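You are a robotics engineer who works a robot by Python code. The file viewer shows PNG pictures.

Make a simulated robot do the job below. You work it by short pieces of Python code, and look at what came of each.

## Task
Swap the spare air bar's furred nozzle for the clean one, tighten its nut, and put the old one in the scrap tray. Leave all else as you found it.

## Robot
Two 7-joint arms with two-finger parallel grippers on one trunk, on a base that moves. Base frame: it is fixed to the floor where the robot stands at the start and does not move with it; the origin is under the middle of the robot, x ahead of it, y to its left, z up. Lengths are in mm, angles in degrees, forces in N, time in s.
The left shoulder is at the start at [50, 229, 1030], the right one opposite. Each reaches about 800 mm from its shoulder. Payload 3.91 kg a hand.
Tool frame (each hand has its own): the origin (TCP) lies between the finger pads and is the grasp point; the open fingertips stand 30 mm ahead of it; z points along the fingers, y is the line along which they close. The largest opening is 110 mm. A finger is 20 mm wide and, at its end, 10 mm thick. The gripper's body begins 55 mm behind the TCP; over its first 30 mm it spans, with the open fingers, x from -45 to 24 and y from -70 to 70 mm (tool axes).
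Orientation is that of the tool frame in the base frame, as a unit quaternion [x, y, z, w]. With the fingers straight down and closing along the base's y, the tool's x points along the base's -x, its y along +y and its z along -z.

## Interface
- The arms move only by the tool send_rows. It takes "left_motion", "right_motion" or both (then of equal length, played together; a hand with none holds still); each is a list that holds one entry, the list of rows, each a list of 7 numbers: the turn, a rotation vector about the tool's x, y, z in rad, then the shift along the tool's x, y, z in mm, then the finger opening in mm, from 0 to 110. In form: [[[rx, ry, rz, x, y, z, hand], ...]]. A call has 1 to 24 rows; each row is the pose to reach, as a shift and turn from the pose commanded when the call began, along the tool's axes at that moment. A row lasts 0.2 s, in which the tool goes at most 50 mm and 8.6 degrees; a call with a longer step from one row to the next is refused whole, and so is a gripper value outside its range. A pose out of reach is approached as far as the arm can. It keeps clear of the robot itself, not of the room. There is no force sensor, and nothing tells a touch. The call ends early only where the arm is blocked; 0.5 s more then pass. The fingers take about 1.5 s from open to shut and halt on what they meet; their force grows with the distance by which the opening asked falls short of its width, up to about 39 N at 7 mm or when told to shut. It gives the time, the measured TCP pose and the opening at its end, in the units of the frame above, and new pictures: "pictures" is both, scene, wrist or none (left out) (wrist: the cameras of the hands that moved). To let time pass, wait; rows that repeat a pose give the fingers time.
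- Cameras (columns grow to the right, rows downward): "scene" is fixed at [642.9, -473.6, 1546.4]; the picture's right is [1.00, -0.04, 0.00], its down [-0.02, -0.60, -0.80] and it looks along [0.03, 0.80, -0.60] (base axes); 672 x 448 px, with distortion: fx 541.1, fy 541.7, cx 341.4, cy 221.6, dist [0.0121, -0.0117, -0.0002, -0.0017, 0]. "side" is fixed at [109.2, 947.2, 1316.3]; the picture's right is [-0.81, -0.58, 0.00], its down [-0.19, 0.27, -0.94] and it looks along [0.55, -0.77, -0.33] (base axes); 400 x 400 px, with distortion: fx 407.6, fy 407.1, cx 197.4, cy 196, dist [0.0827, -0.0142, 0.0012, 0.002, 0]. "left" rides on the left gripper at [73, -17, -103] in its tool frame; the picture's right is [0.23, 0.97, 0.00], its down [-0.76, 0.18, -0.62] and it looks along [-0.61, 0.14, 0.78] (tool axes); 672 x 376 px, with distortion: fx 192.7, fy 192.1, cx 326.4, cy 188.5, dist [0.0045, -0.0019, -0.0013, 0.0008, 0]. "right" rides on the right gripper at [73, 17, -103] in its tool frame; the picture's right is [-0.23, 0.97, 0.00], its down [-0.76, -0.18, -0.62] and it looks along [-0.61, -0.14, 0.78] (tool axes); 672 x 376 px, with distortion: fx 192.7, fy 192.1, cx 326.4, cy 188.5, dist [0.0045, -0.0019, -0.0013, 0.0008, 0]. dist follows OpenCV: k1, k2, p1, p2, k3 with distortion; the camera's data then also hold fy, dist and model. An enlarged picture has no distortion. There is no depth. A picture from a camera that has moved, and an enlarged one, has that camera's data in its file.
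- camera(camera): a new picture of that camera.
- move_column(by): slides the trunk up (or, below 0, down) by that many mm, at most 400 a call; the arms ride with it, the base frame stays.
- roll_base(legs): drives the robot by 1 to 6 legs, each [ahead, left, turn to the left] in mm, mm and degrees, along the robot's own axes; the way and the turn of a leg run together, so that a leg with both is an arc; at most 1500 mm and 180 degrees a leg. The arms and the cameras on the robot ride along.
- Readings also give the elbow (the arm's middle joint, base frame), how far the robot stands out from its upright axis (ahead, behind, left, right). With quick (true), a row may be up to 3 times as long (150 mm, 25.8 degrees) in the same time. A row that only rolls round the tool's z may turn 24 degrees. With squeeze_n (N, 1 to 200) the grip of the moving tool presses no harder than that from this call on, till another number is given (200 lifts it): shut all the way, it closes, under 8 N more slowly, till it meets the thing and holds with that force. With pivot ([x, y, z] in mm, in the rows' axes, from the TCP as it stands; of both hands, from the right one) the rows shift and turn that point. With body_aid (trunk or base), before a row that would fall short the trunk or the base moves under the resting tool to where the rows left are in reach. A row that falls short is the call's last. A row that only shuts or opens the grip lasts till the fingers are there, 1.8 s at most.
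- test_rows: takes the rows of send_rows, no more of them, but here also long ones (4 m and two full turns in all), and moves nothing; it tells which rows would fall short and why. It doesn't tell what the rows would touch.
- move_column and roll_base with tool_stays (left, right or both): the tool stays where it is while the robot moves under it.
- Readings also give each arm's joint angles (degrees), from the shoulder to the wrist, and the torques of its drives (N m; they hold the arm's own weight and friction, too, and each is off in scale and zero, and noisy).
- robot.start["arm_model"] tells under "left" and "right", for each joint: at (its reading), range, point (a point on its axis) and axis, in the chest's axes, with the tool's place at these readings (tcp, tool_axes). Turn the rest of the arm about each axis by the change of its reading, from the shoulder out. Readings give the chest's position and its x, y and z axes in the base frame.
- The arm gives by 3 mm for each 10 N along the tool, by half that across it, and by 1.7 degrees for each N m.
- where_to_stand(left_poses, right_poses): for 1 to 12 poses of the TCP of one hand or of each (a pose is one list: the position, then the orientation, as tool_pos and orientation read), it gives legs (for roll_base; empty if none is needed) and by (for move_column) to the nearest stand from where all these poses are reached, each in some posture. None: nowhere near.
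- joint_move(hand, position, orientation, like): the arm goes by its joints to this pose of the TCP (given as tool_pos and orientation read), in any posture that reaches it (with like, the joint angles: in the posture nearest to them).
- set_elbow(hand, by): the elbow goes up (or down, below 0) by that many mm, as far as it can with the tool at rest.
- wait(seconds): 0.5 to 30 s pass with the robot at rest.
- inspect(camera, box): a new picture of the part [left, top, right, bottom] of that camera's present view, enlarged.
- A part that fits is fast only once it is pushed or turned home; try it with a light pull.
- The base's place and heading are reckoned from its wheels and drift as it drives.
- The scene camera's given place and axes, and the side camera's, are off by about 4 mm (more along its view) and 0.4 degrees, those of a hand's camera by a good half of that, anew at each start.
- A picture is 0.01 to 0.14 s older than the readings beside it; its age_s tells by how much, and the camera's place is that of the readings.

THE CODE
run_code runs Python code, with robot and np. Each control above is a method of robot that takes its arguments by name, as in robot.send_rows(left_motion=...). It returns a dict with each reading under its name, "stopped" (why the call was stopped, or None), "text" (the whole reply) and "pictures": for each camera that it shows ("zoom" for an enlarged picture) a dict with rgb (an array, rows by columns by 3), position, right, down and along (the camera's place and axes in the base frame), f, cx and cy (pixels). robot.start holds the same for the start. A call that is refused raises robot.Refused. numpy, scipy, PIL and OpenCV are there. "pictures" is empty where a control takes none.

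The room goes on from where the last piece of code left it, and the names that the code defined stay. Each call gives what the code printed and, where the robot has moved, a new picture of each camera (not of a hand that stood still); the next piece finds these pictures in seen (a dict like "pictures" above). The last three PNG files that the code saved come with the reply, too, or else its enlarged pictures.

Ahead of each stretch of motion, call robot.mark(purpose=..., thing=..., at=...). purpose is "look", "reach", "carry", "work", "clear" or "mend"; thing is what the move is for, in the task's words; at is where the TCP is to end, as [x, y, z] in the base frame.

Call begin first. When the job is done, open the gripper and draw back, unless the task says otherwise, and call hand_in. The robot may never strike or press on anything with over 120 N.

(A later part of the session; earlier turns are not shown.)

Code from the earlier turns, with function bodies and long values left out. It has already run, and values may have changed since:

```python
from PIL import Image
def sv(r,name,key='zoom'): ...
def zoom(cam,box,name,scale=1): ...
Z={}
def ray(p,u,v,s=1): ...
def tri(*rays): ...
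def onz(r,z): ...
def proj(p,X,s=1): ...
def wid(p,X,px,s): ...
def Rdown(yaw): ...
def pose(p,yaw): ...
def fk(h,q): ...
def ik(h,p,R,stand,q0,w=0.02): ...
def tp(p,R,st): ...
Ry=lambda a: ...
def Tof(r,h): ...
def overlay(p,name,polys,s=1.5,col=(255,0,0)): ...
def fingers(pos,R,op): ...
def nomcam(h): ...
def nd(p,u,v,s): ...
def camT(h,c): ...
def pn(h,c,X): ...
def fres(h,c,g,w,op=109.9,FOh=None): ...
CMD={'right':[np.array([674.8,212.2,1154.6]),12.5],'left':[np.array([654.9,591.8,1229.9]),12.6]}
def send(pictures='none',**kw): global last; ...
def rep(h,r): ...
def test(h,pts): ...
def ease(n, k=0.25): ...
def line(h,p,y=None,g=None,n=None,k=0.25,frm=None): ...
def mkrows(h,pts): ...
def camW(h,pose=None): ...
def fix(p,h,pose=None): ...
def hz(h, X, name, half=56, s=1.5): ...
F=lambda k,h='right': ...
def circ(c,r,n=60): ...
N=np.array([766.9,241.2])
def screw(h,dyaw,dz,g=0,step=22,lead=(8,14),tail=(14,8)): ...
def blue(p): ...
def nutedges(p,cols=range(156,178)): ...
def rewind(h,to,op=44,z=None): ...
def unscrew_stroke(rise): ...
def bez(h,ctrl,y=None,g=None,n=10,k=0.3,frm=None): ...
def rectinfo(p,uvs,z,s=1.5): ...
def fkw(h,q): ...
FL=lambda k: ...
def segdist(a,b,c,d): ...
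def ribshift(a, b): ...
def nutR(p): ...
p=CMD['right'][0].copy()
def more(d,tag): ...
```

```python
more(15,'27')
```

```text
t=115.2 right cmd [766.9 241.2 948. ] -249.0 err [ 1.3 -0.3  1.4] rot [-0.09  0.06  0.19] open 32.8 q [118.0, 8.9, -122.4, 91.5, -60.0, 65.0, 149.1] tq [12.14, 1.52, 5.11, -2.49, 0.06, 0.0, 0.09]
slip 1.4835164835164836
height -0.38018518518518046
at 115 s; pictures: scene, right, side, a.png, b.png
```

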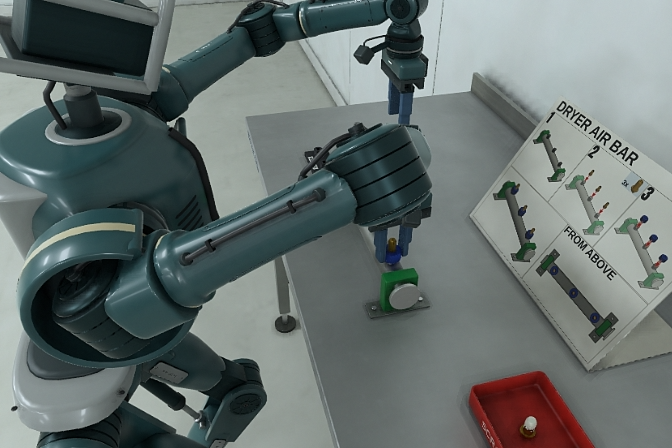

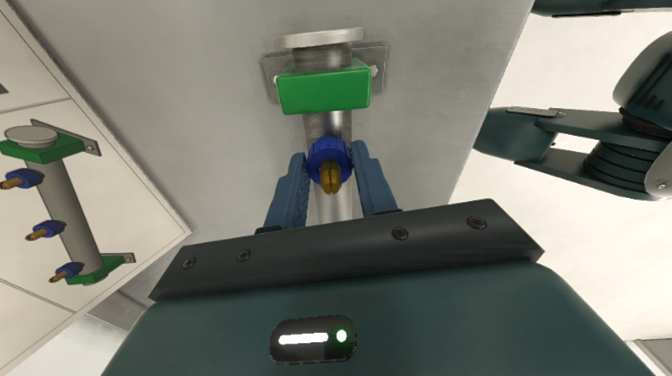

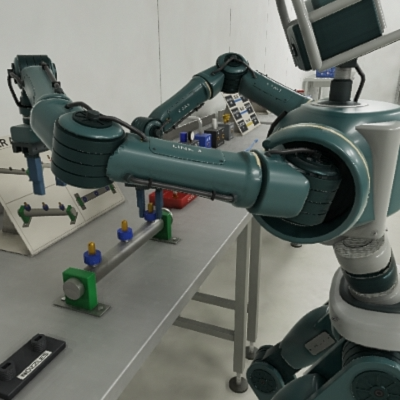

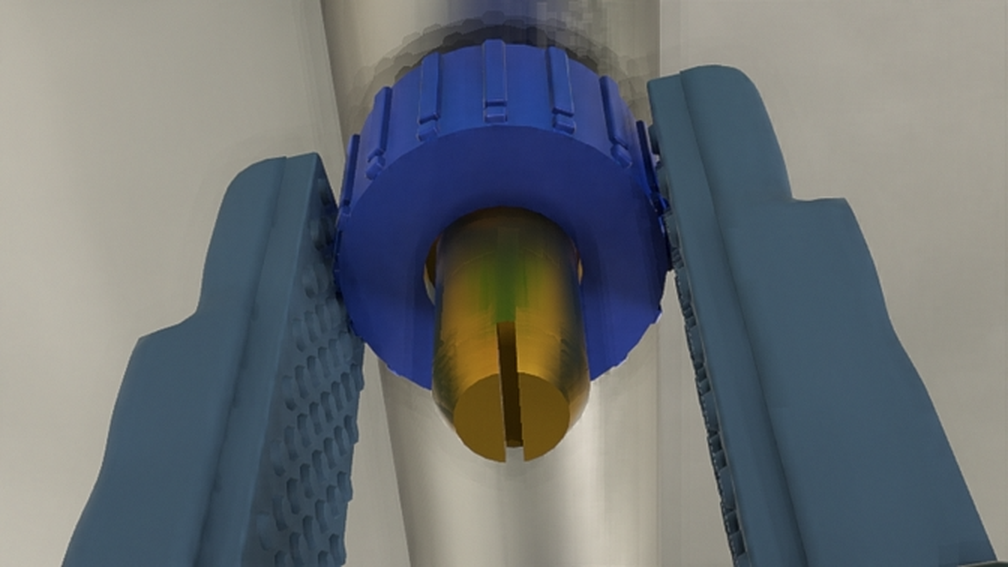

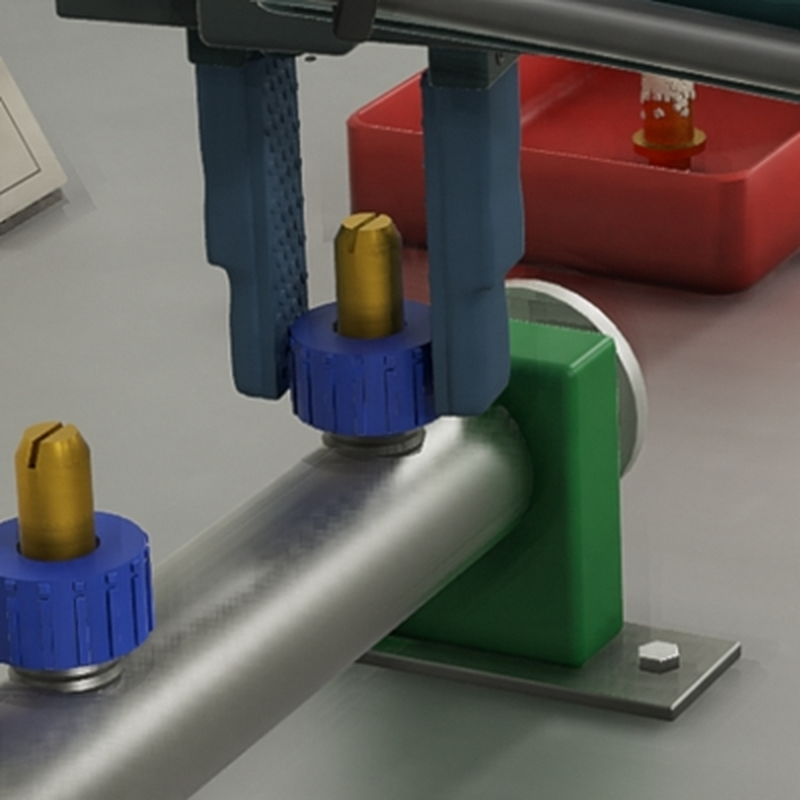

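```python
test('right',[(CMD['right'][0],-267,0)])
more(18,'28')
```

```text
every row is in reach
t=116.2 right cmd [766.9 241.2 948. ] -267.0 err [ 1.2 -0.3  1.4] rot [-0.09  0.24  0.56] open 32.8 q [119.6, 7.8, -124.7, 91.4, -57.4, 63.3, 165.3] tq [11.15, 1.0, 4.3, -2.69, 0.37, 0.07, 0.18]
slip 0.989010989010989
at 116 s; pictures: scene, right, side, a.png, b.png
```

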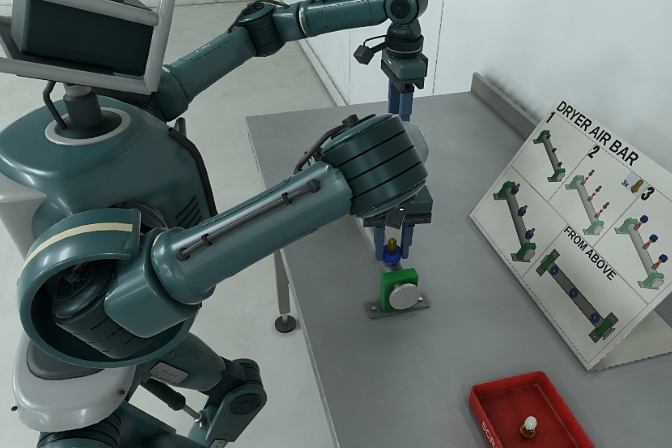

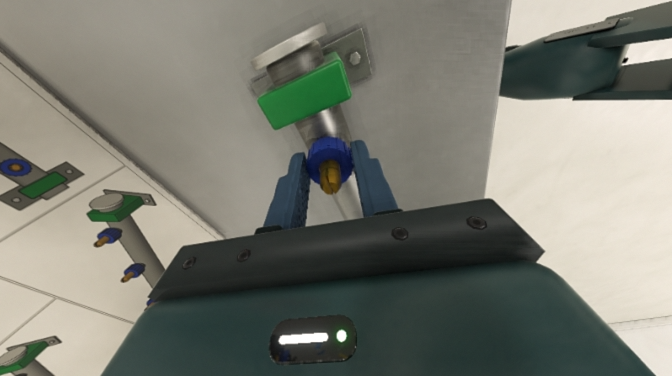

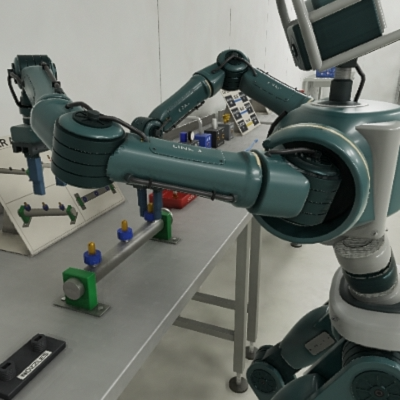

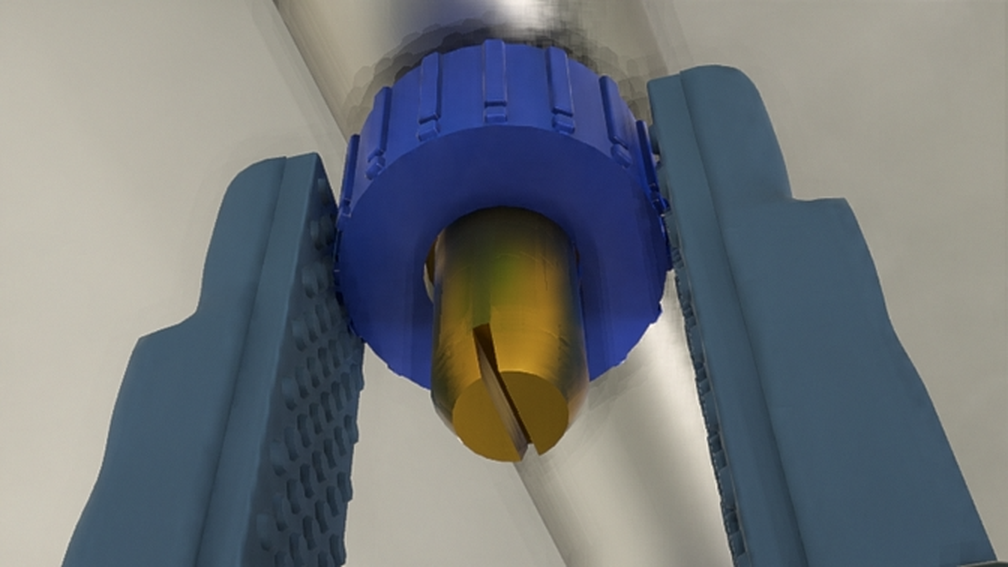

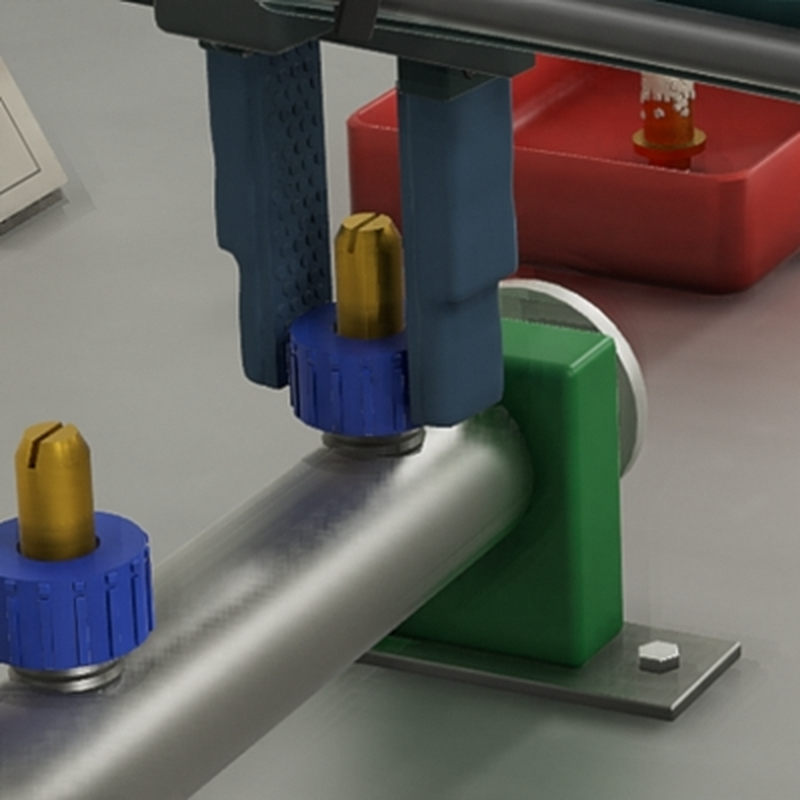

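```python
rewind('right',-267+135+3,z=947.2)
Z['r22']=hz('right',[*N,934],'c.png',half=70)
more(35,'29')
```

```text
t=119.1 right cmd [766.9 241.2 947.2] -129.0 err [0.4 0.7 1.2] rot [-0.26  0.    0.29] open 32.0 q [108.3, 13.6, -109.8, 91.7, -72.0, 75.1, 33.9] tq [12.4, 0.87, 5.88, -1.79, 0.04, 0.01, 0.01]
t=120.7 right cmd [766.9 241.2 947.2] -164.0 err [0.3 1.  1.1] rot [-0.13  0.1   1.02] open 32.0 q [110.3, 12.8, -112.3, 91.6, -69.7, 73.0, 67.4] tq [12.69, 1.09, 5.46, -2.25, 0.31, 0.17, 0.46]
slip 0.0
height -0.603580246913566
at 121 s; pictures: scene, right, side, c.png, a.png, b.png
```

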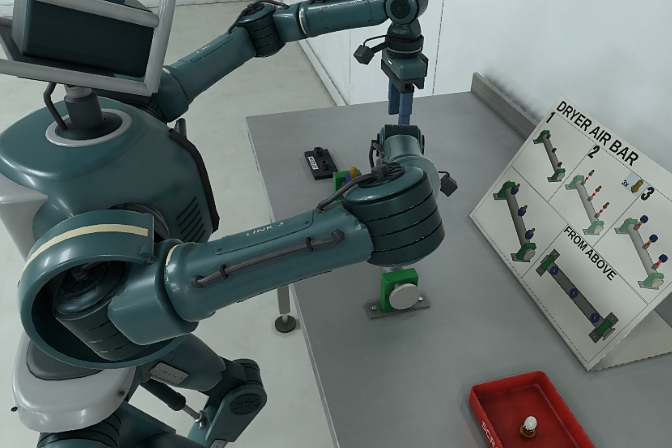

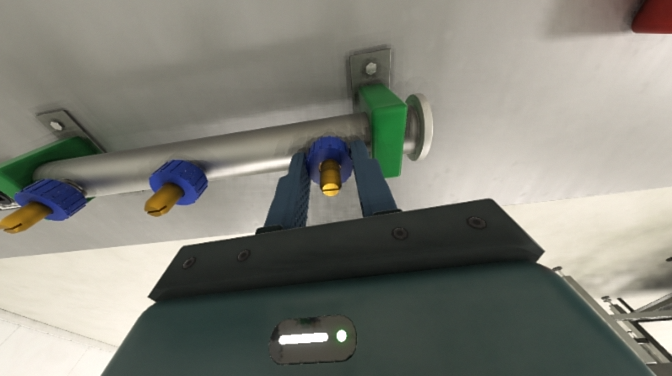

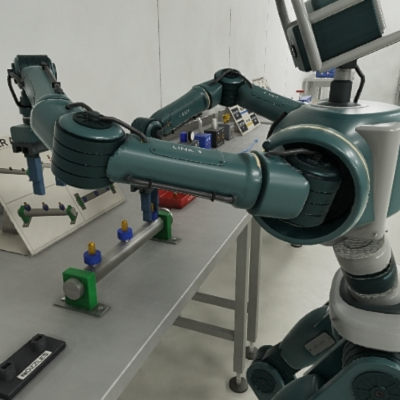

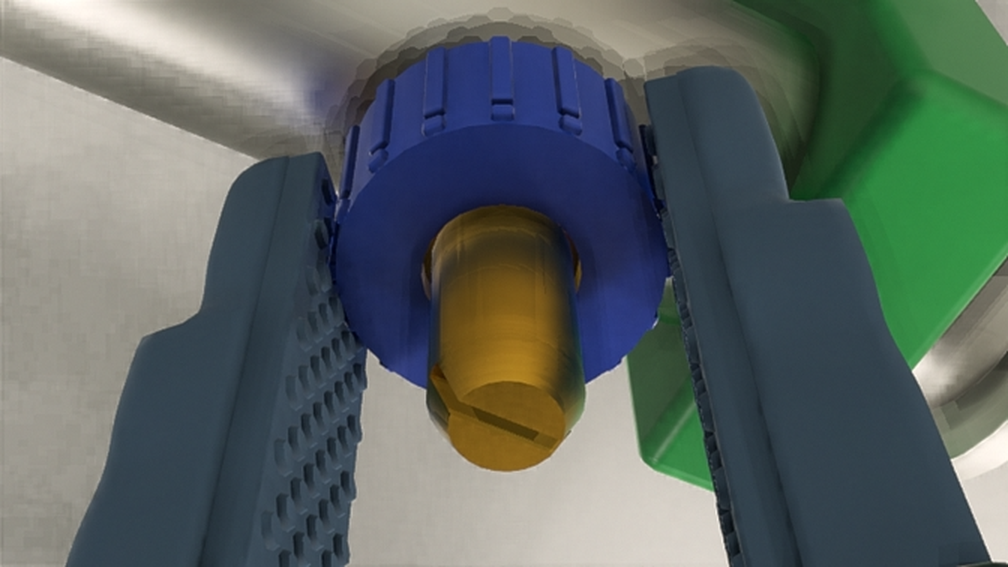

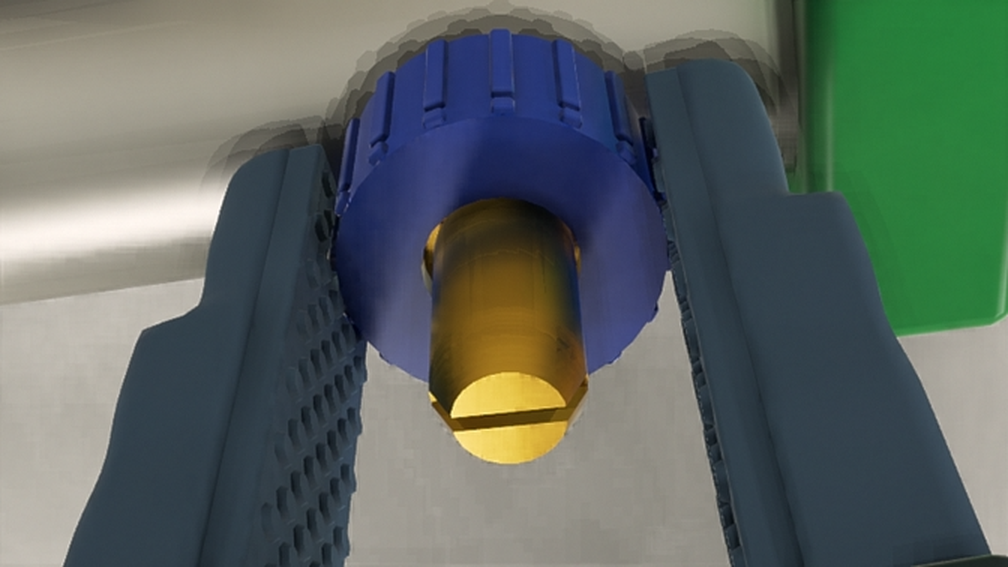

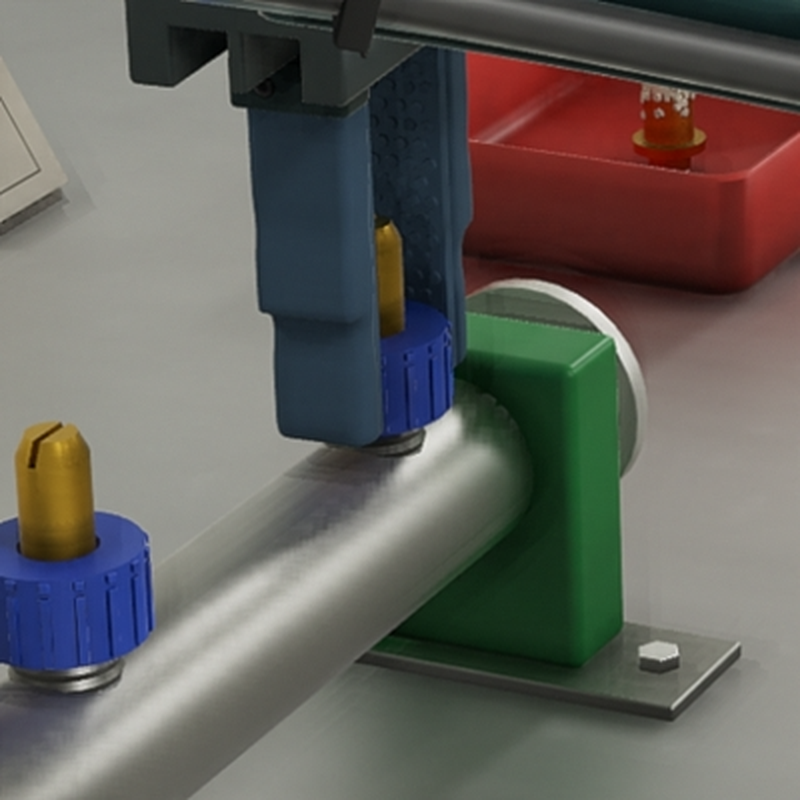

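```python
more(8,'30')
```

```text
t=121.3 right cmd [766.9 241.2 947.2] -172.0 err [0.3 1.  1.1] rot [-0.12  0.11  1.18] open 32.0 q [110.8, 12.6, -112.9, 91.6, -69.1, 72.6, 74.9] tq [12.55, 1.02, 5.25, -2.11, 0.34, 0.09, 0.49]
slip 0.0
height -0.5862345679012277
at 121 s; pictures: scene, right, side, a.png, b.png
```

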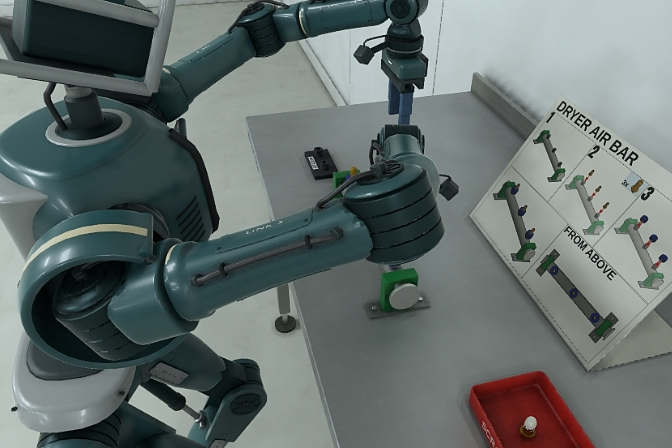

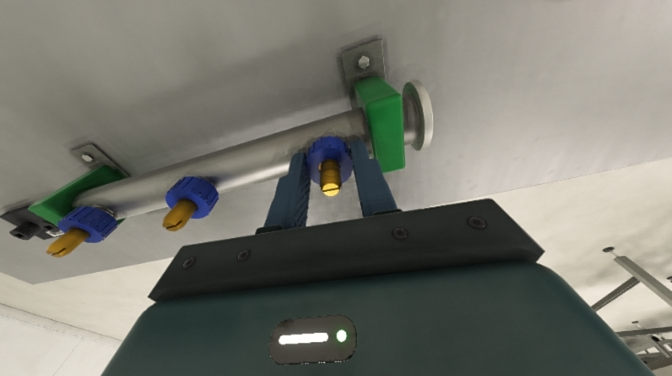

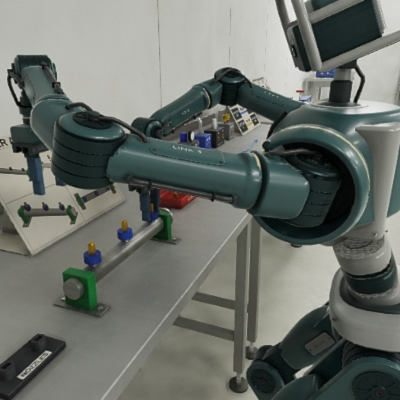

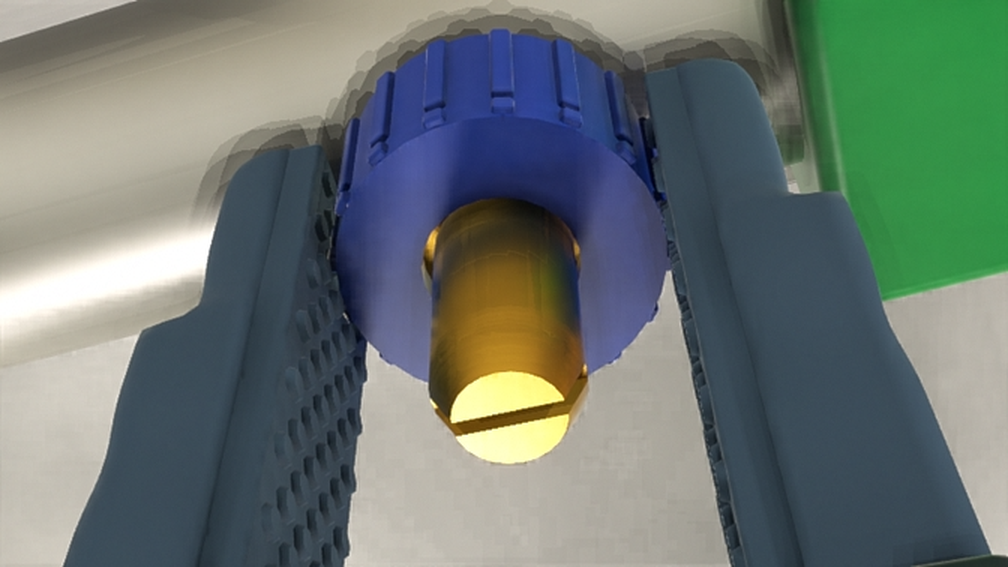

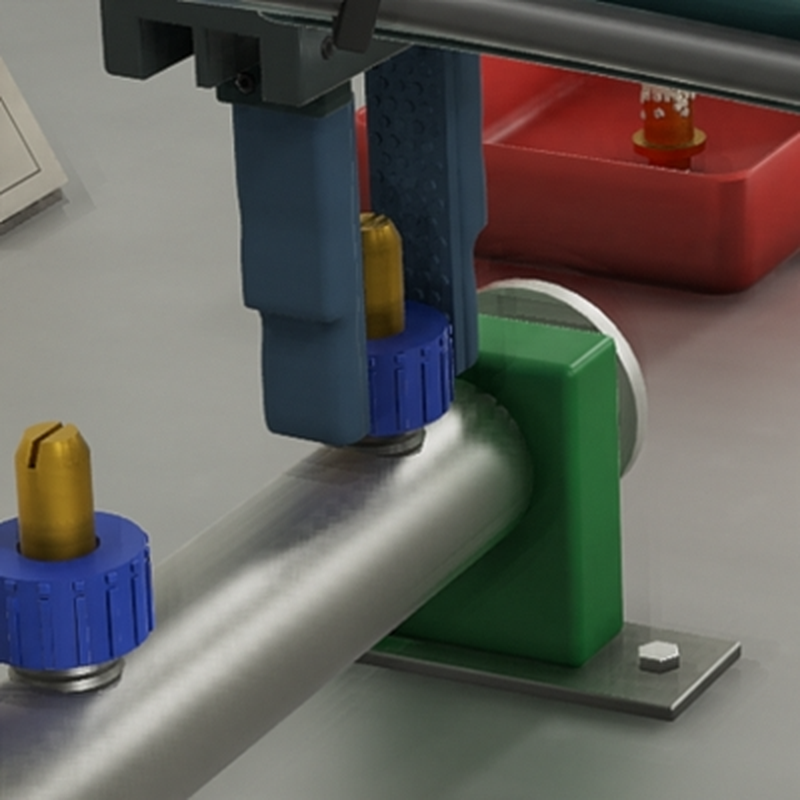

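```python
more(20,'31')
```

```text
t=122.4 right cmd [766.9 241.2 947.2] -192.0 err [0.3 1.2 1.1] rot [-0.2   0.25  1.79] open 32.0 q [112.4, 11.7, -115.5, 91.5, -67.1, 70.4, 93.6] tq [12.52, 1.04, 5.18, -2.59, 0.6, 0.02, 0.8]
slip 0.0
height -0.6920987654320925
at 122 s; pictures: scene, right, side, a.png, b.png
```

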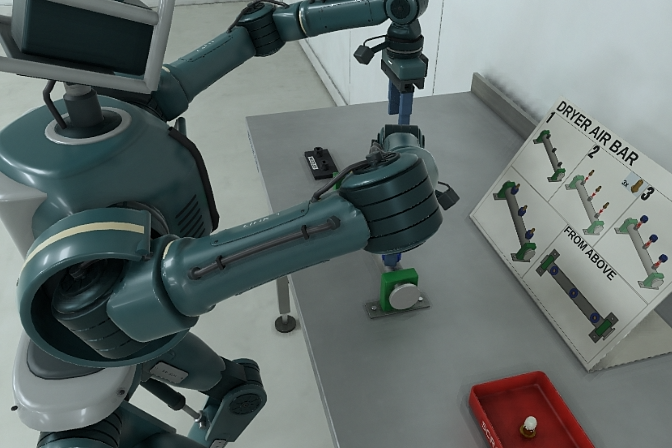

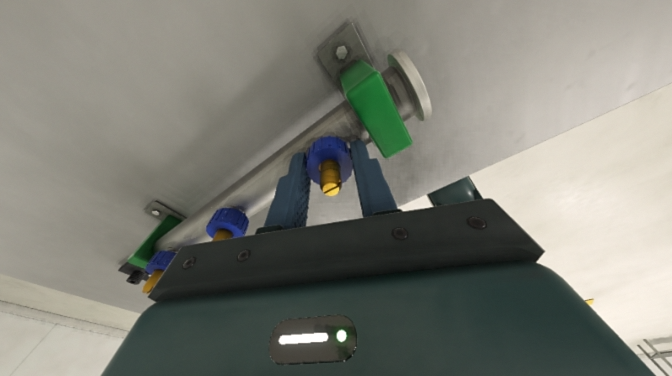

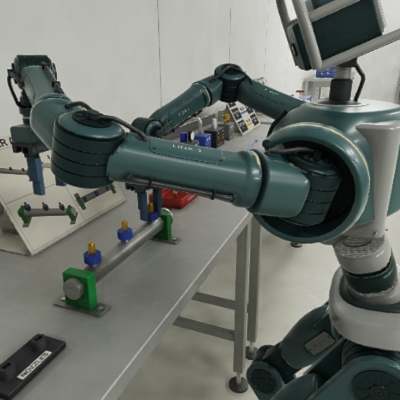

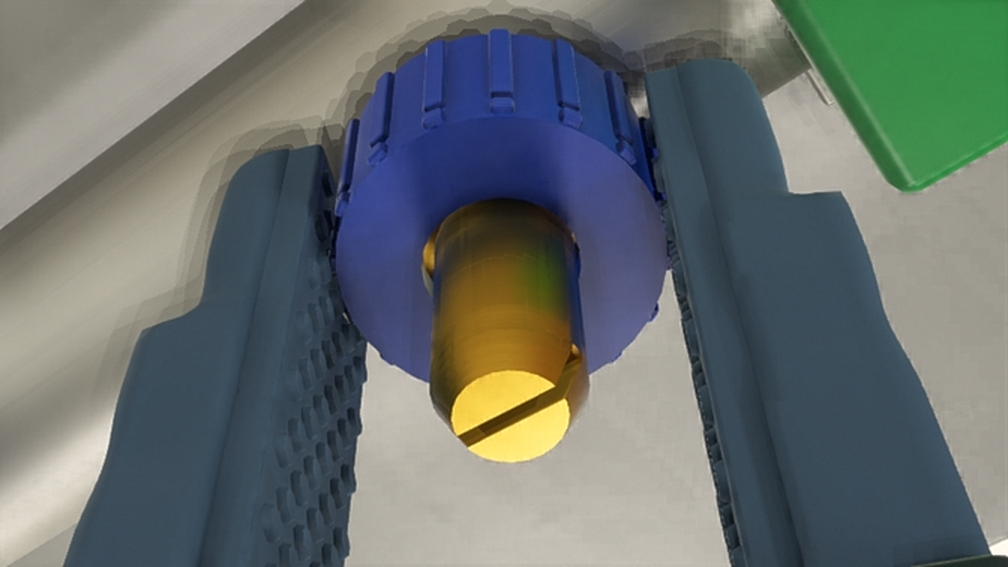

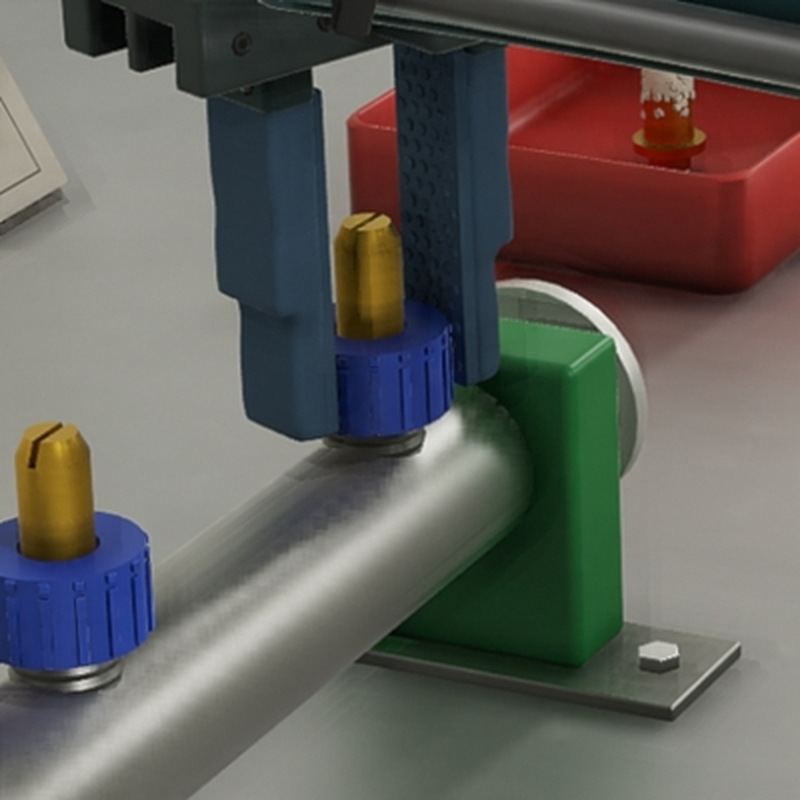

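```python
robot.mark(purpose='clear',thing='the nut',at=[735,185,1070])
p0=CMD['right'][0].copy()
pts=[(p0,-192,44)]
seg=bez('right',[[*N,1020],[*N,1060],[735,185,1070]],n=8,frm=(p0,-192,44))
pts+=[(p,y,44 if p[2]<985 else 110) for p,y,g in seg]
pts+=[pts[-1]]
send(right=pts)
Z['rf']=hz('right',[*N,940],'a.png',half=70)
Z['sf']=zoom('side',[70,175,215,290],'b.png',2.5)
Z['sf2']=zoom('side',[120,185,186,251],'c.png',2)
print((nutedges(Z['s_old'])-nutedges(Z['sf2']))/2.25)
```

```text
t=125.0 right cmd [ 735.  185. 1070.] -192.0 err [ 0.2  0.3 -0.4] rot [ 0.11 -0.01  0.07] open 109.6 q [127.0, 23.5, -108.8, 101.6, -57.2, 81.9, 94.5] tq [10.49, 1.12, 5.42, -2.77, 0.1, 0.12, -0.05]
-0.44434343434340917
at 125 s; pictures: scene, right, side, a.png, b.png, c.png
```

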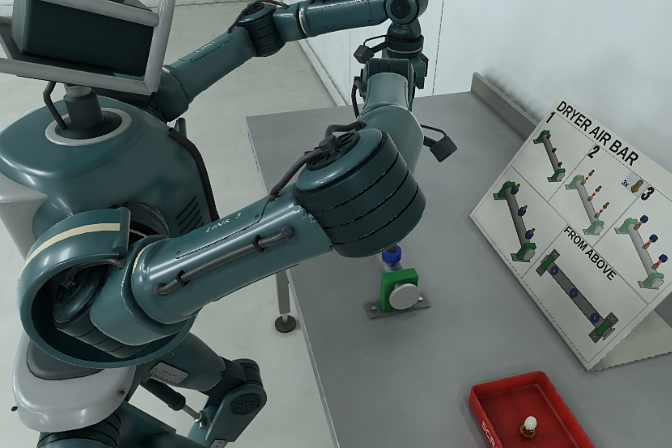

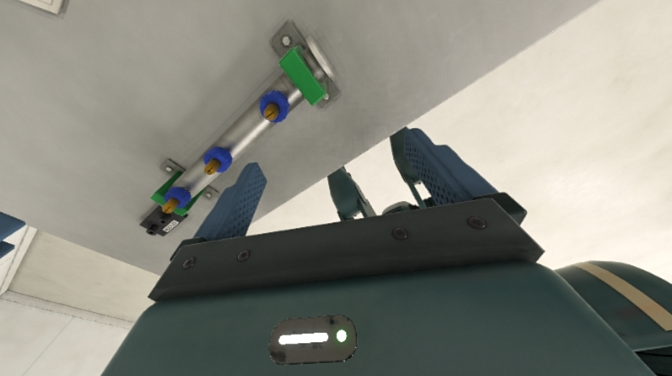

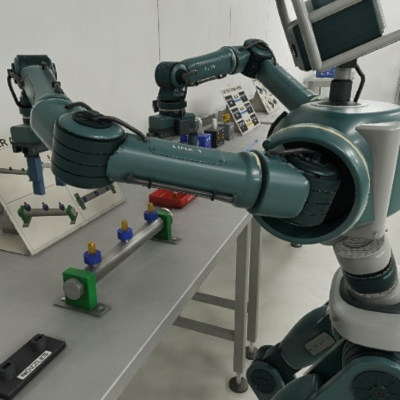

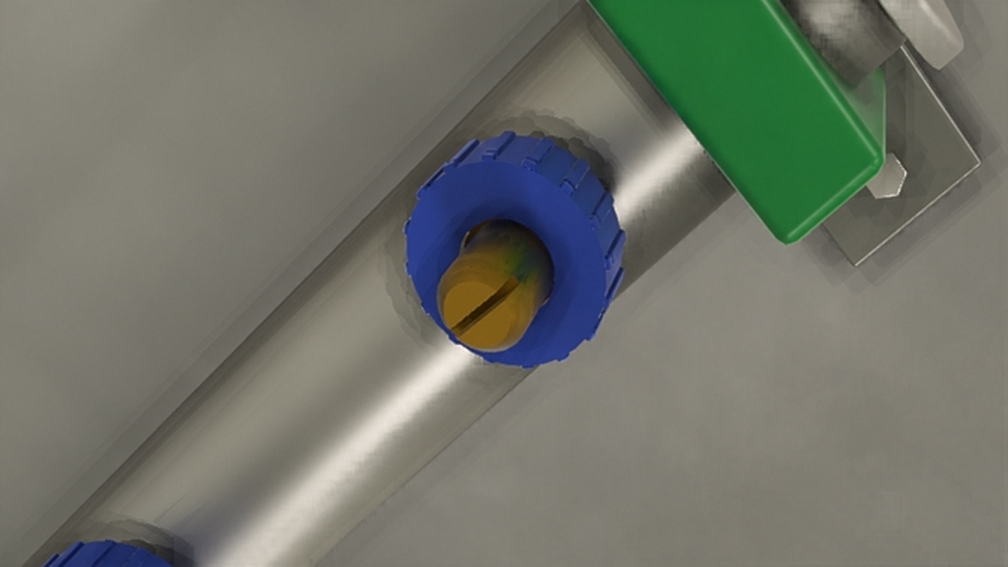

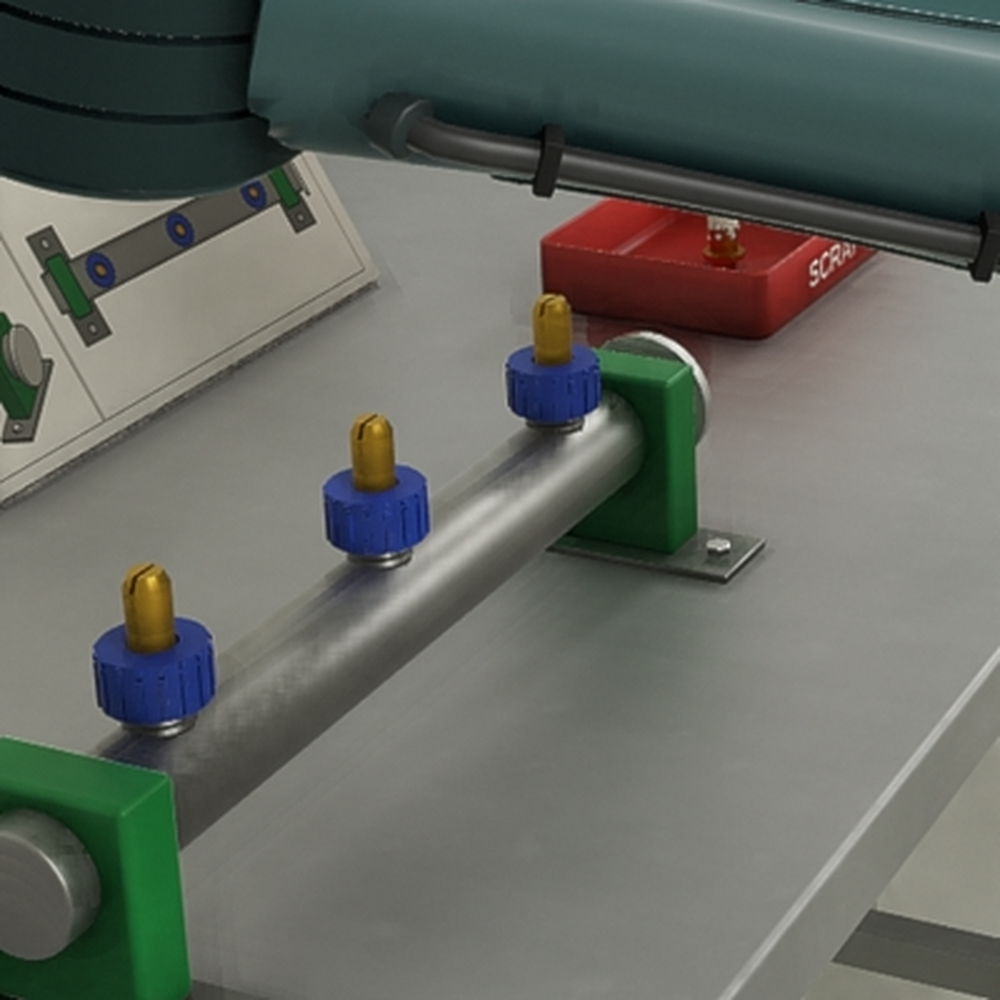

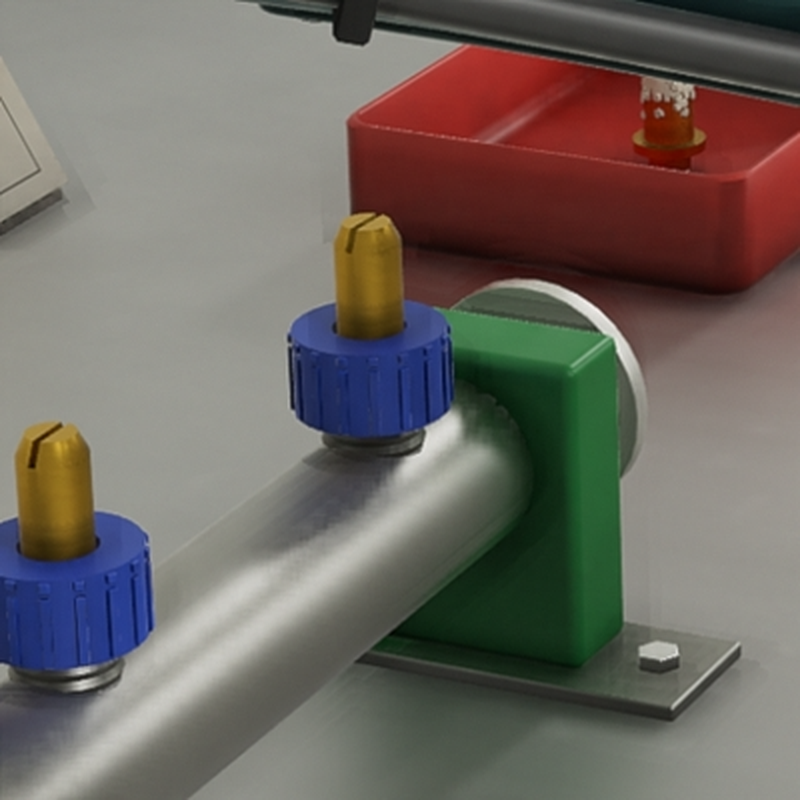

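```python
a=onz(ray(F('rf'),451,329,1.5),956);b=onz(ray(F('rf'),496,294,1.5),956); print('slit',(np.degrees(np.arctan2(*(b-a)[1::-1]))-90+90)%180-90)
t=zoom('scene',[455,355,605,448],'a.png',1); h=zoom('side',[0,310,80,390],'b.png',1)
Image.fromarray(np.hstack([Z['c_tray']['rgb'],t['rgb']]).astype(np.uint8)).save('a.png')
Image.fromarray(np.hstack([Z['s_new']['rgb'],h['rgb']]).astype(np.uint8)).save('b.png')
Image.fromarray(np.hstack([np.asarray(Z[k]['rgb'])[95:245,120:250] for k in ('s_old','s31','sf2')]).astype(np.uint8)).resize((1170,450),Image.BICUBIC).save('c.png')
```

```text
slit 8.607609152373868
at 125 s; pictures: a.png, b.png, c.png
```

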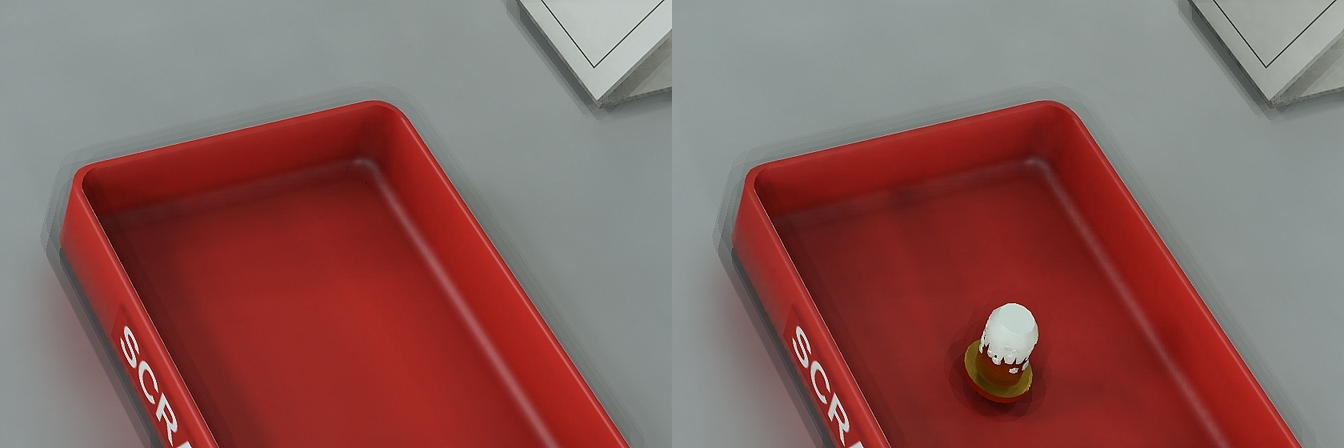

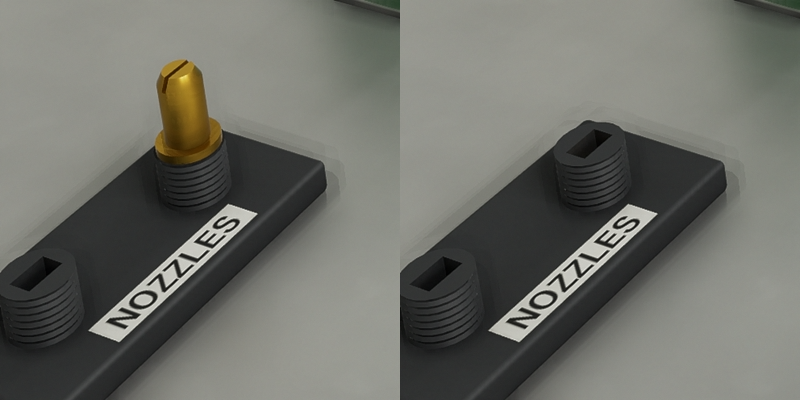

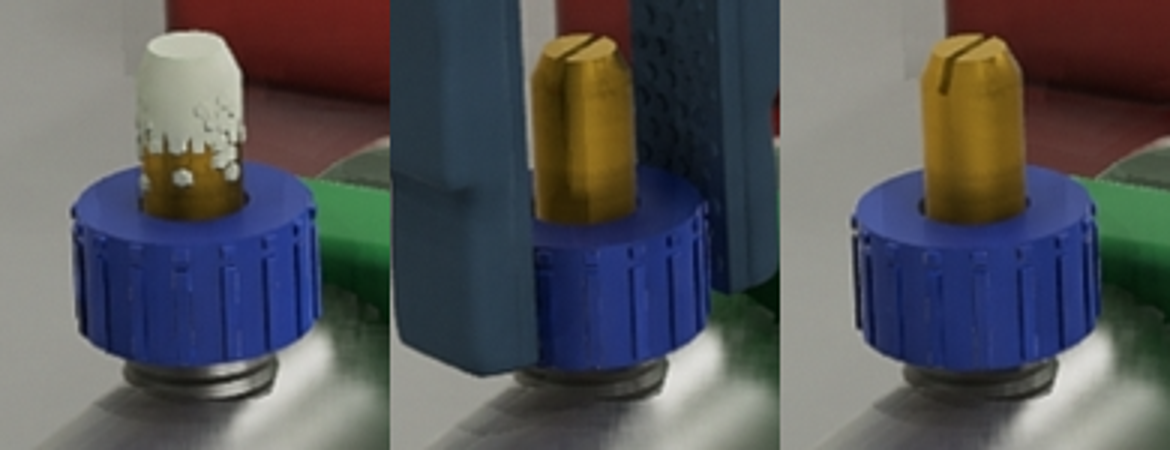

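Request:
hand_in()

```text
Handed in.
```

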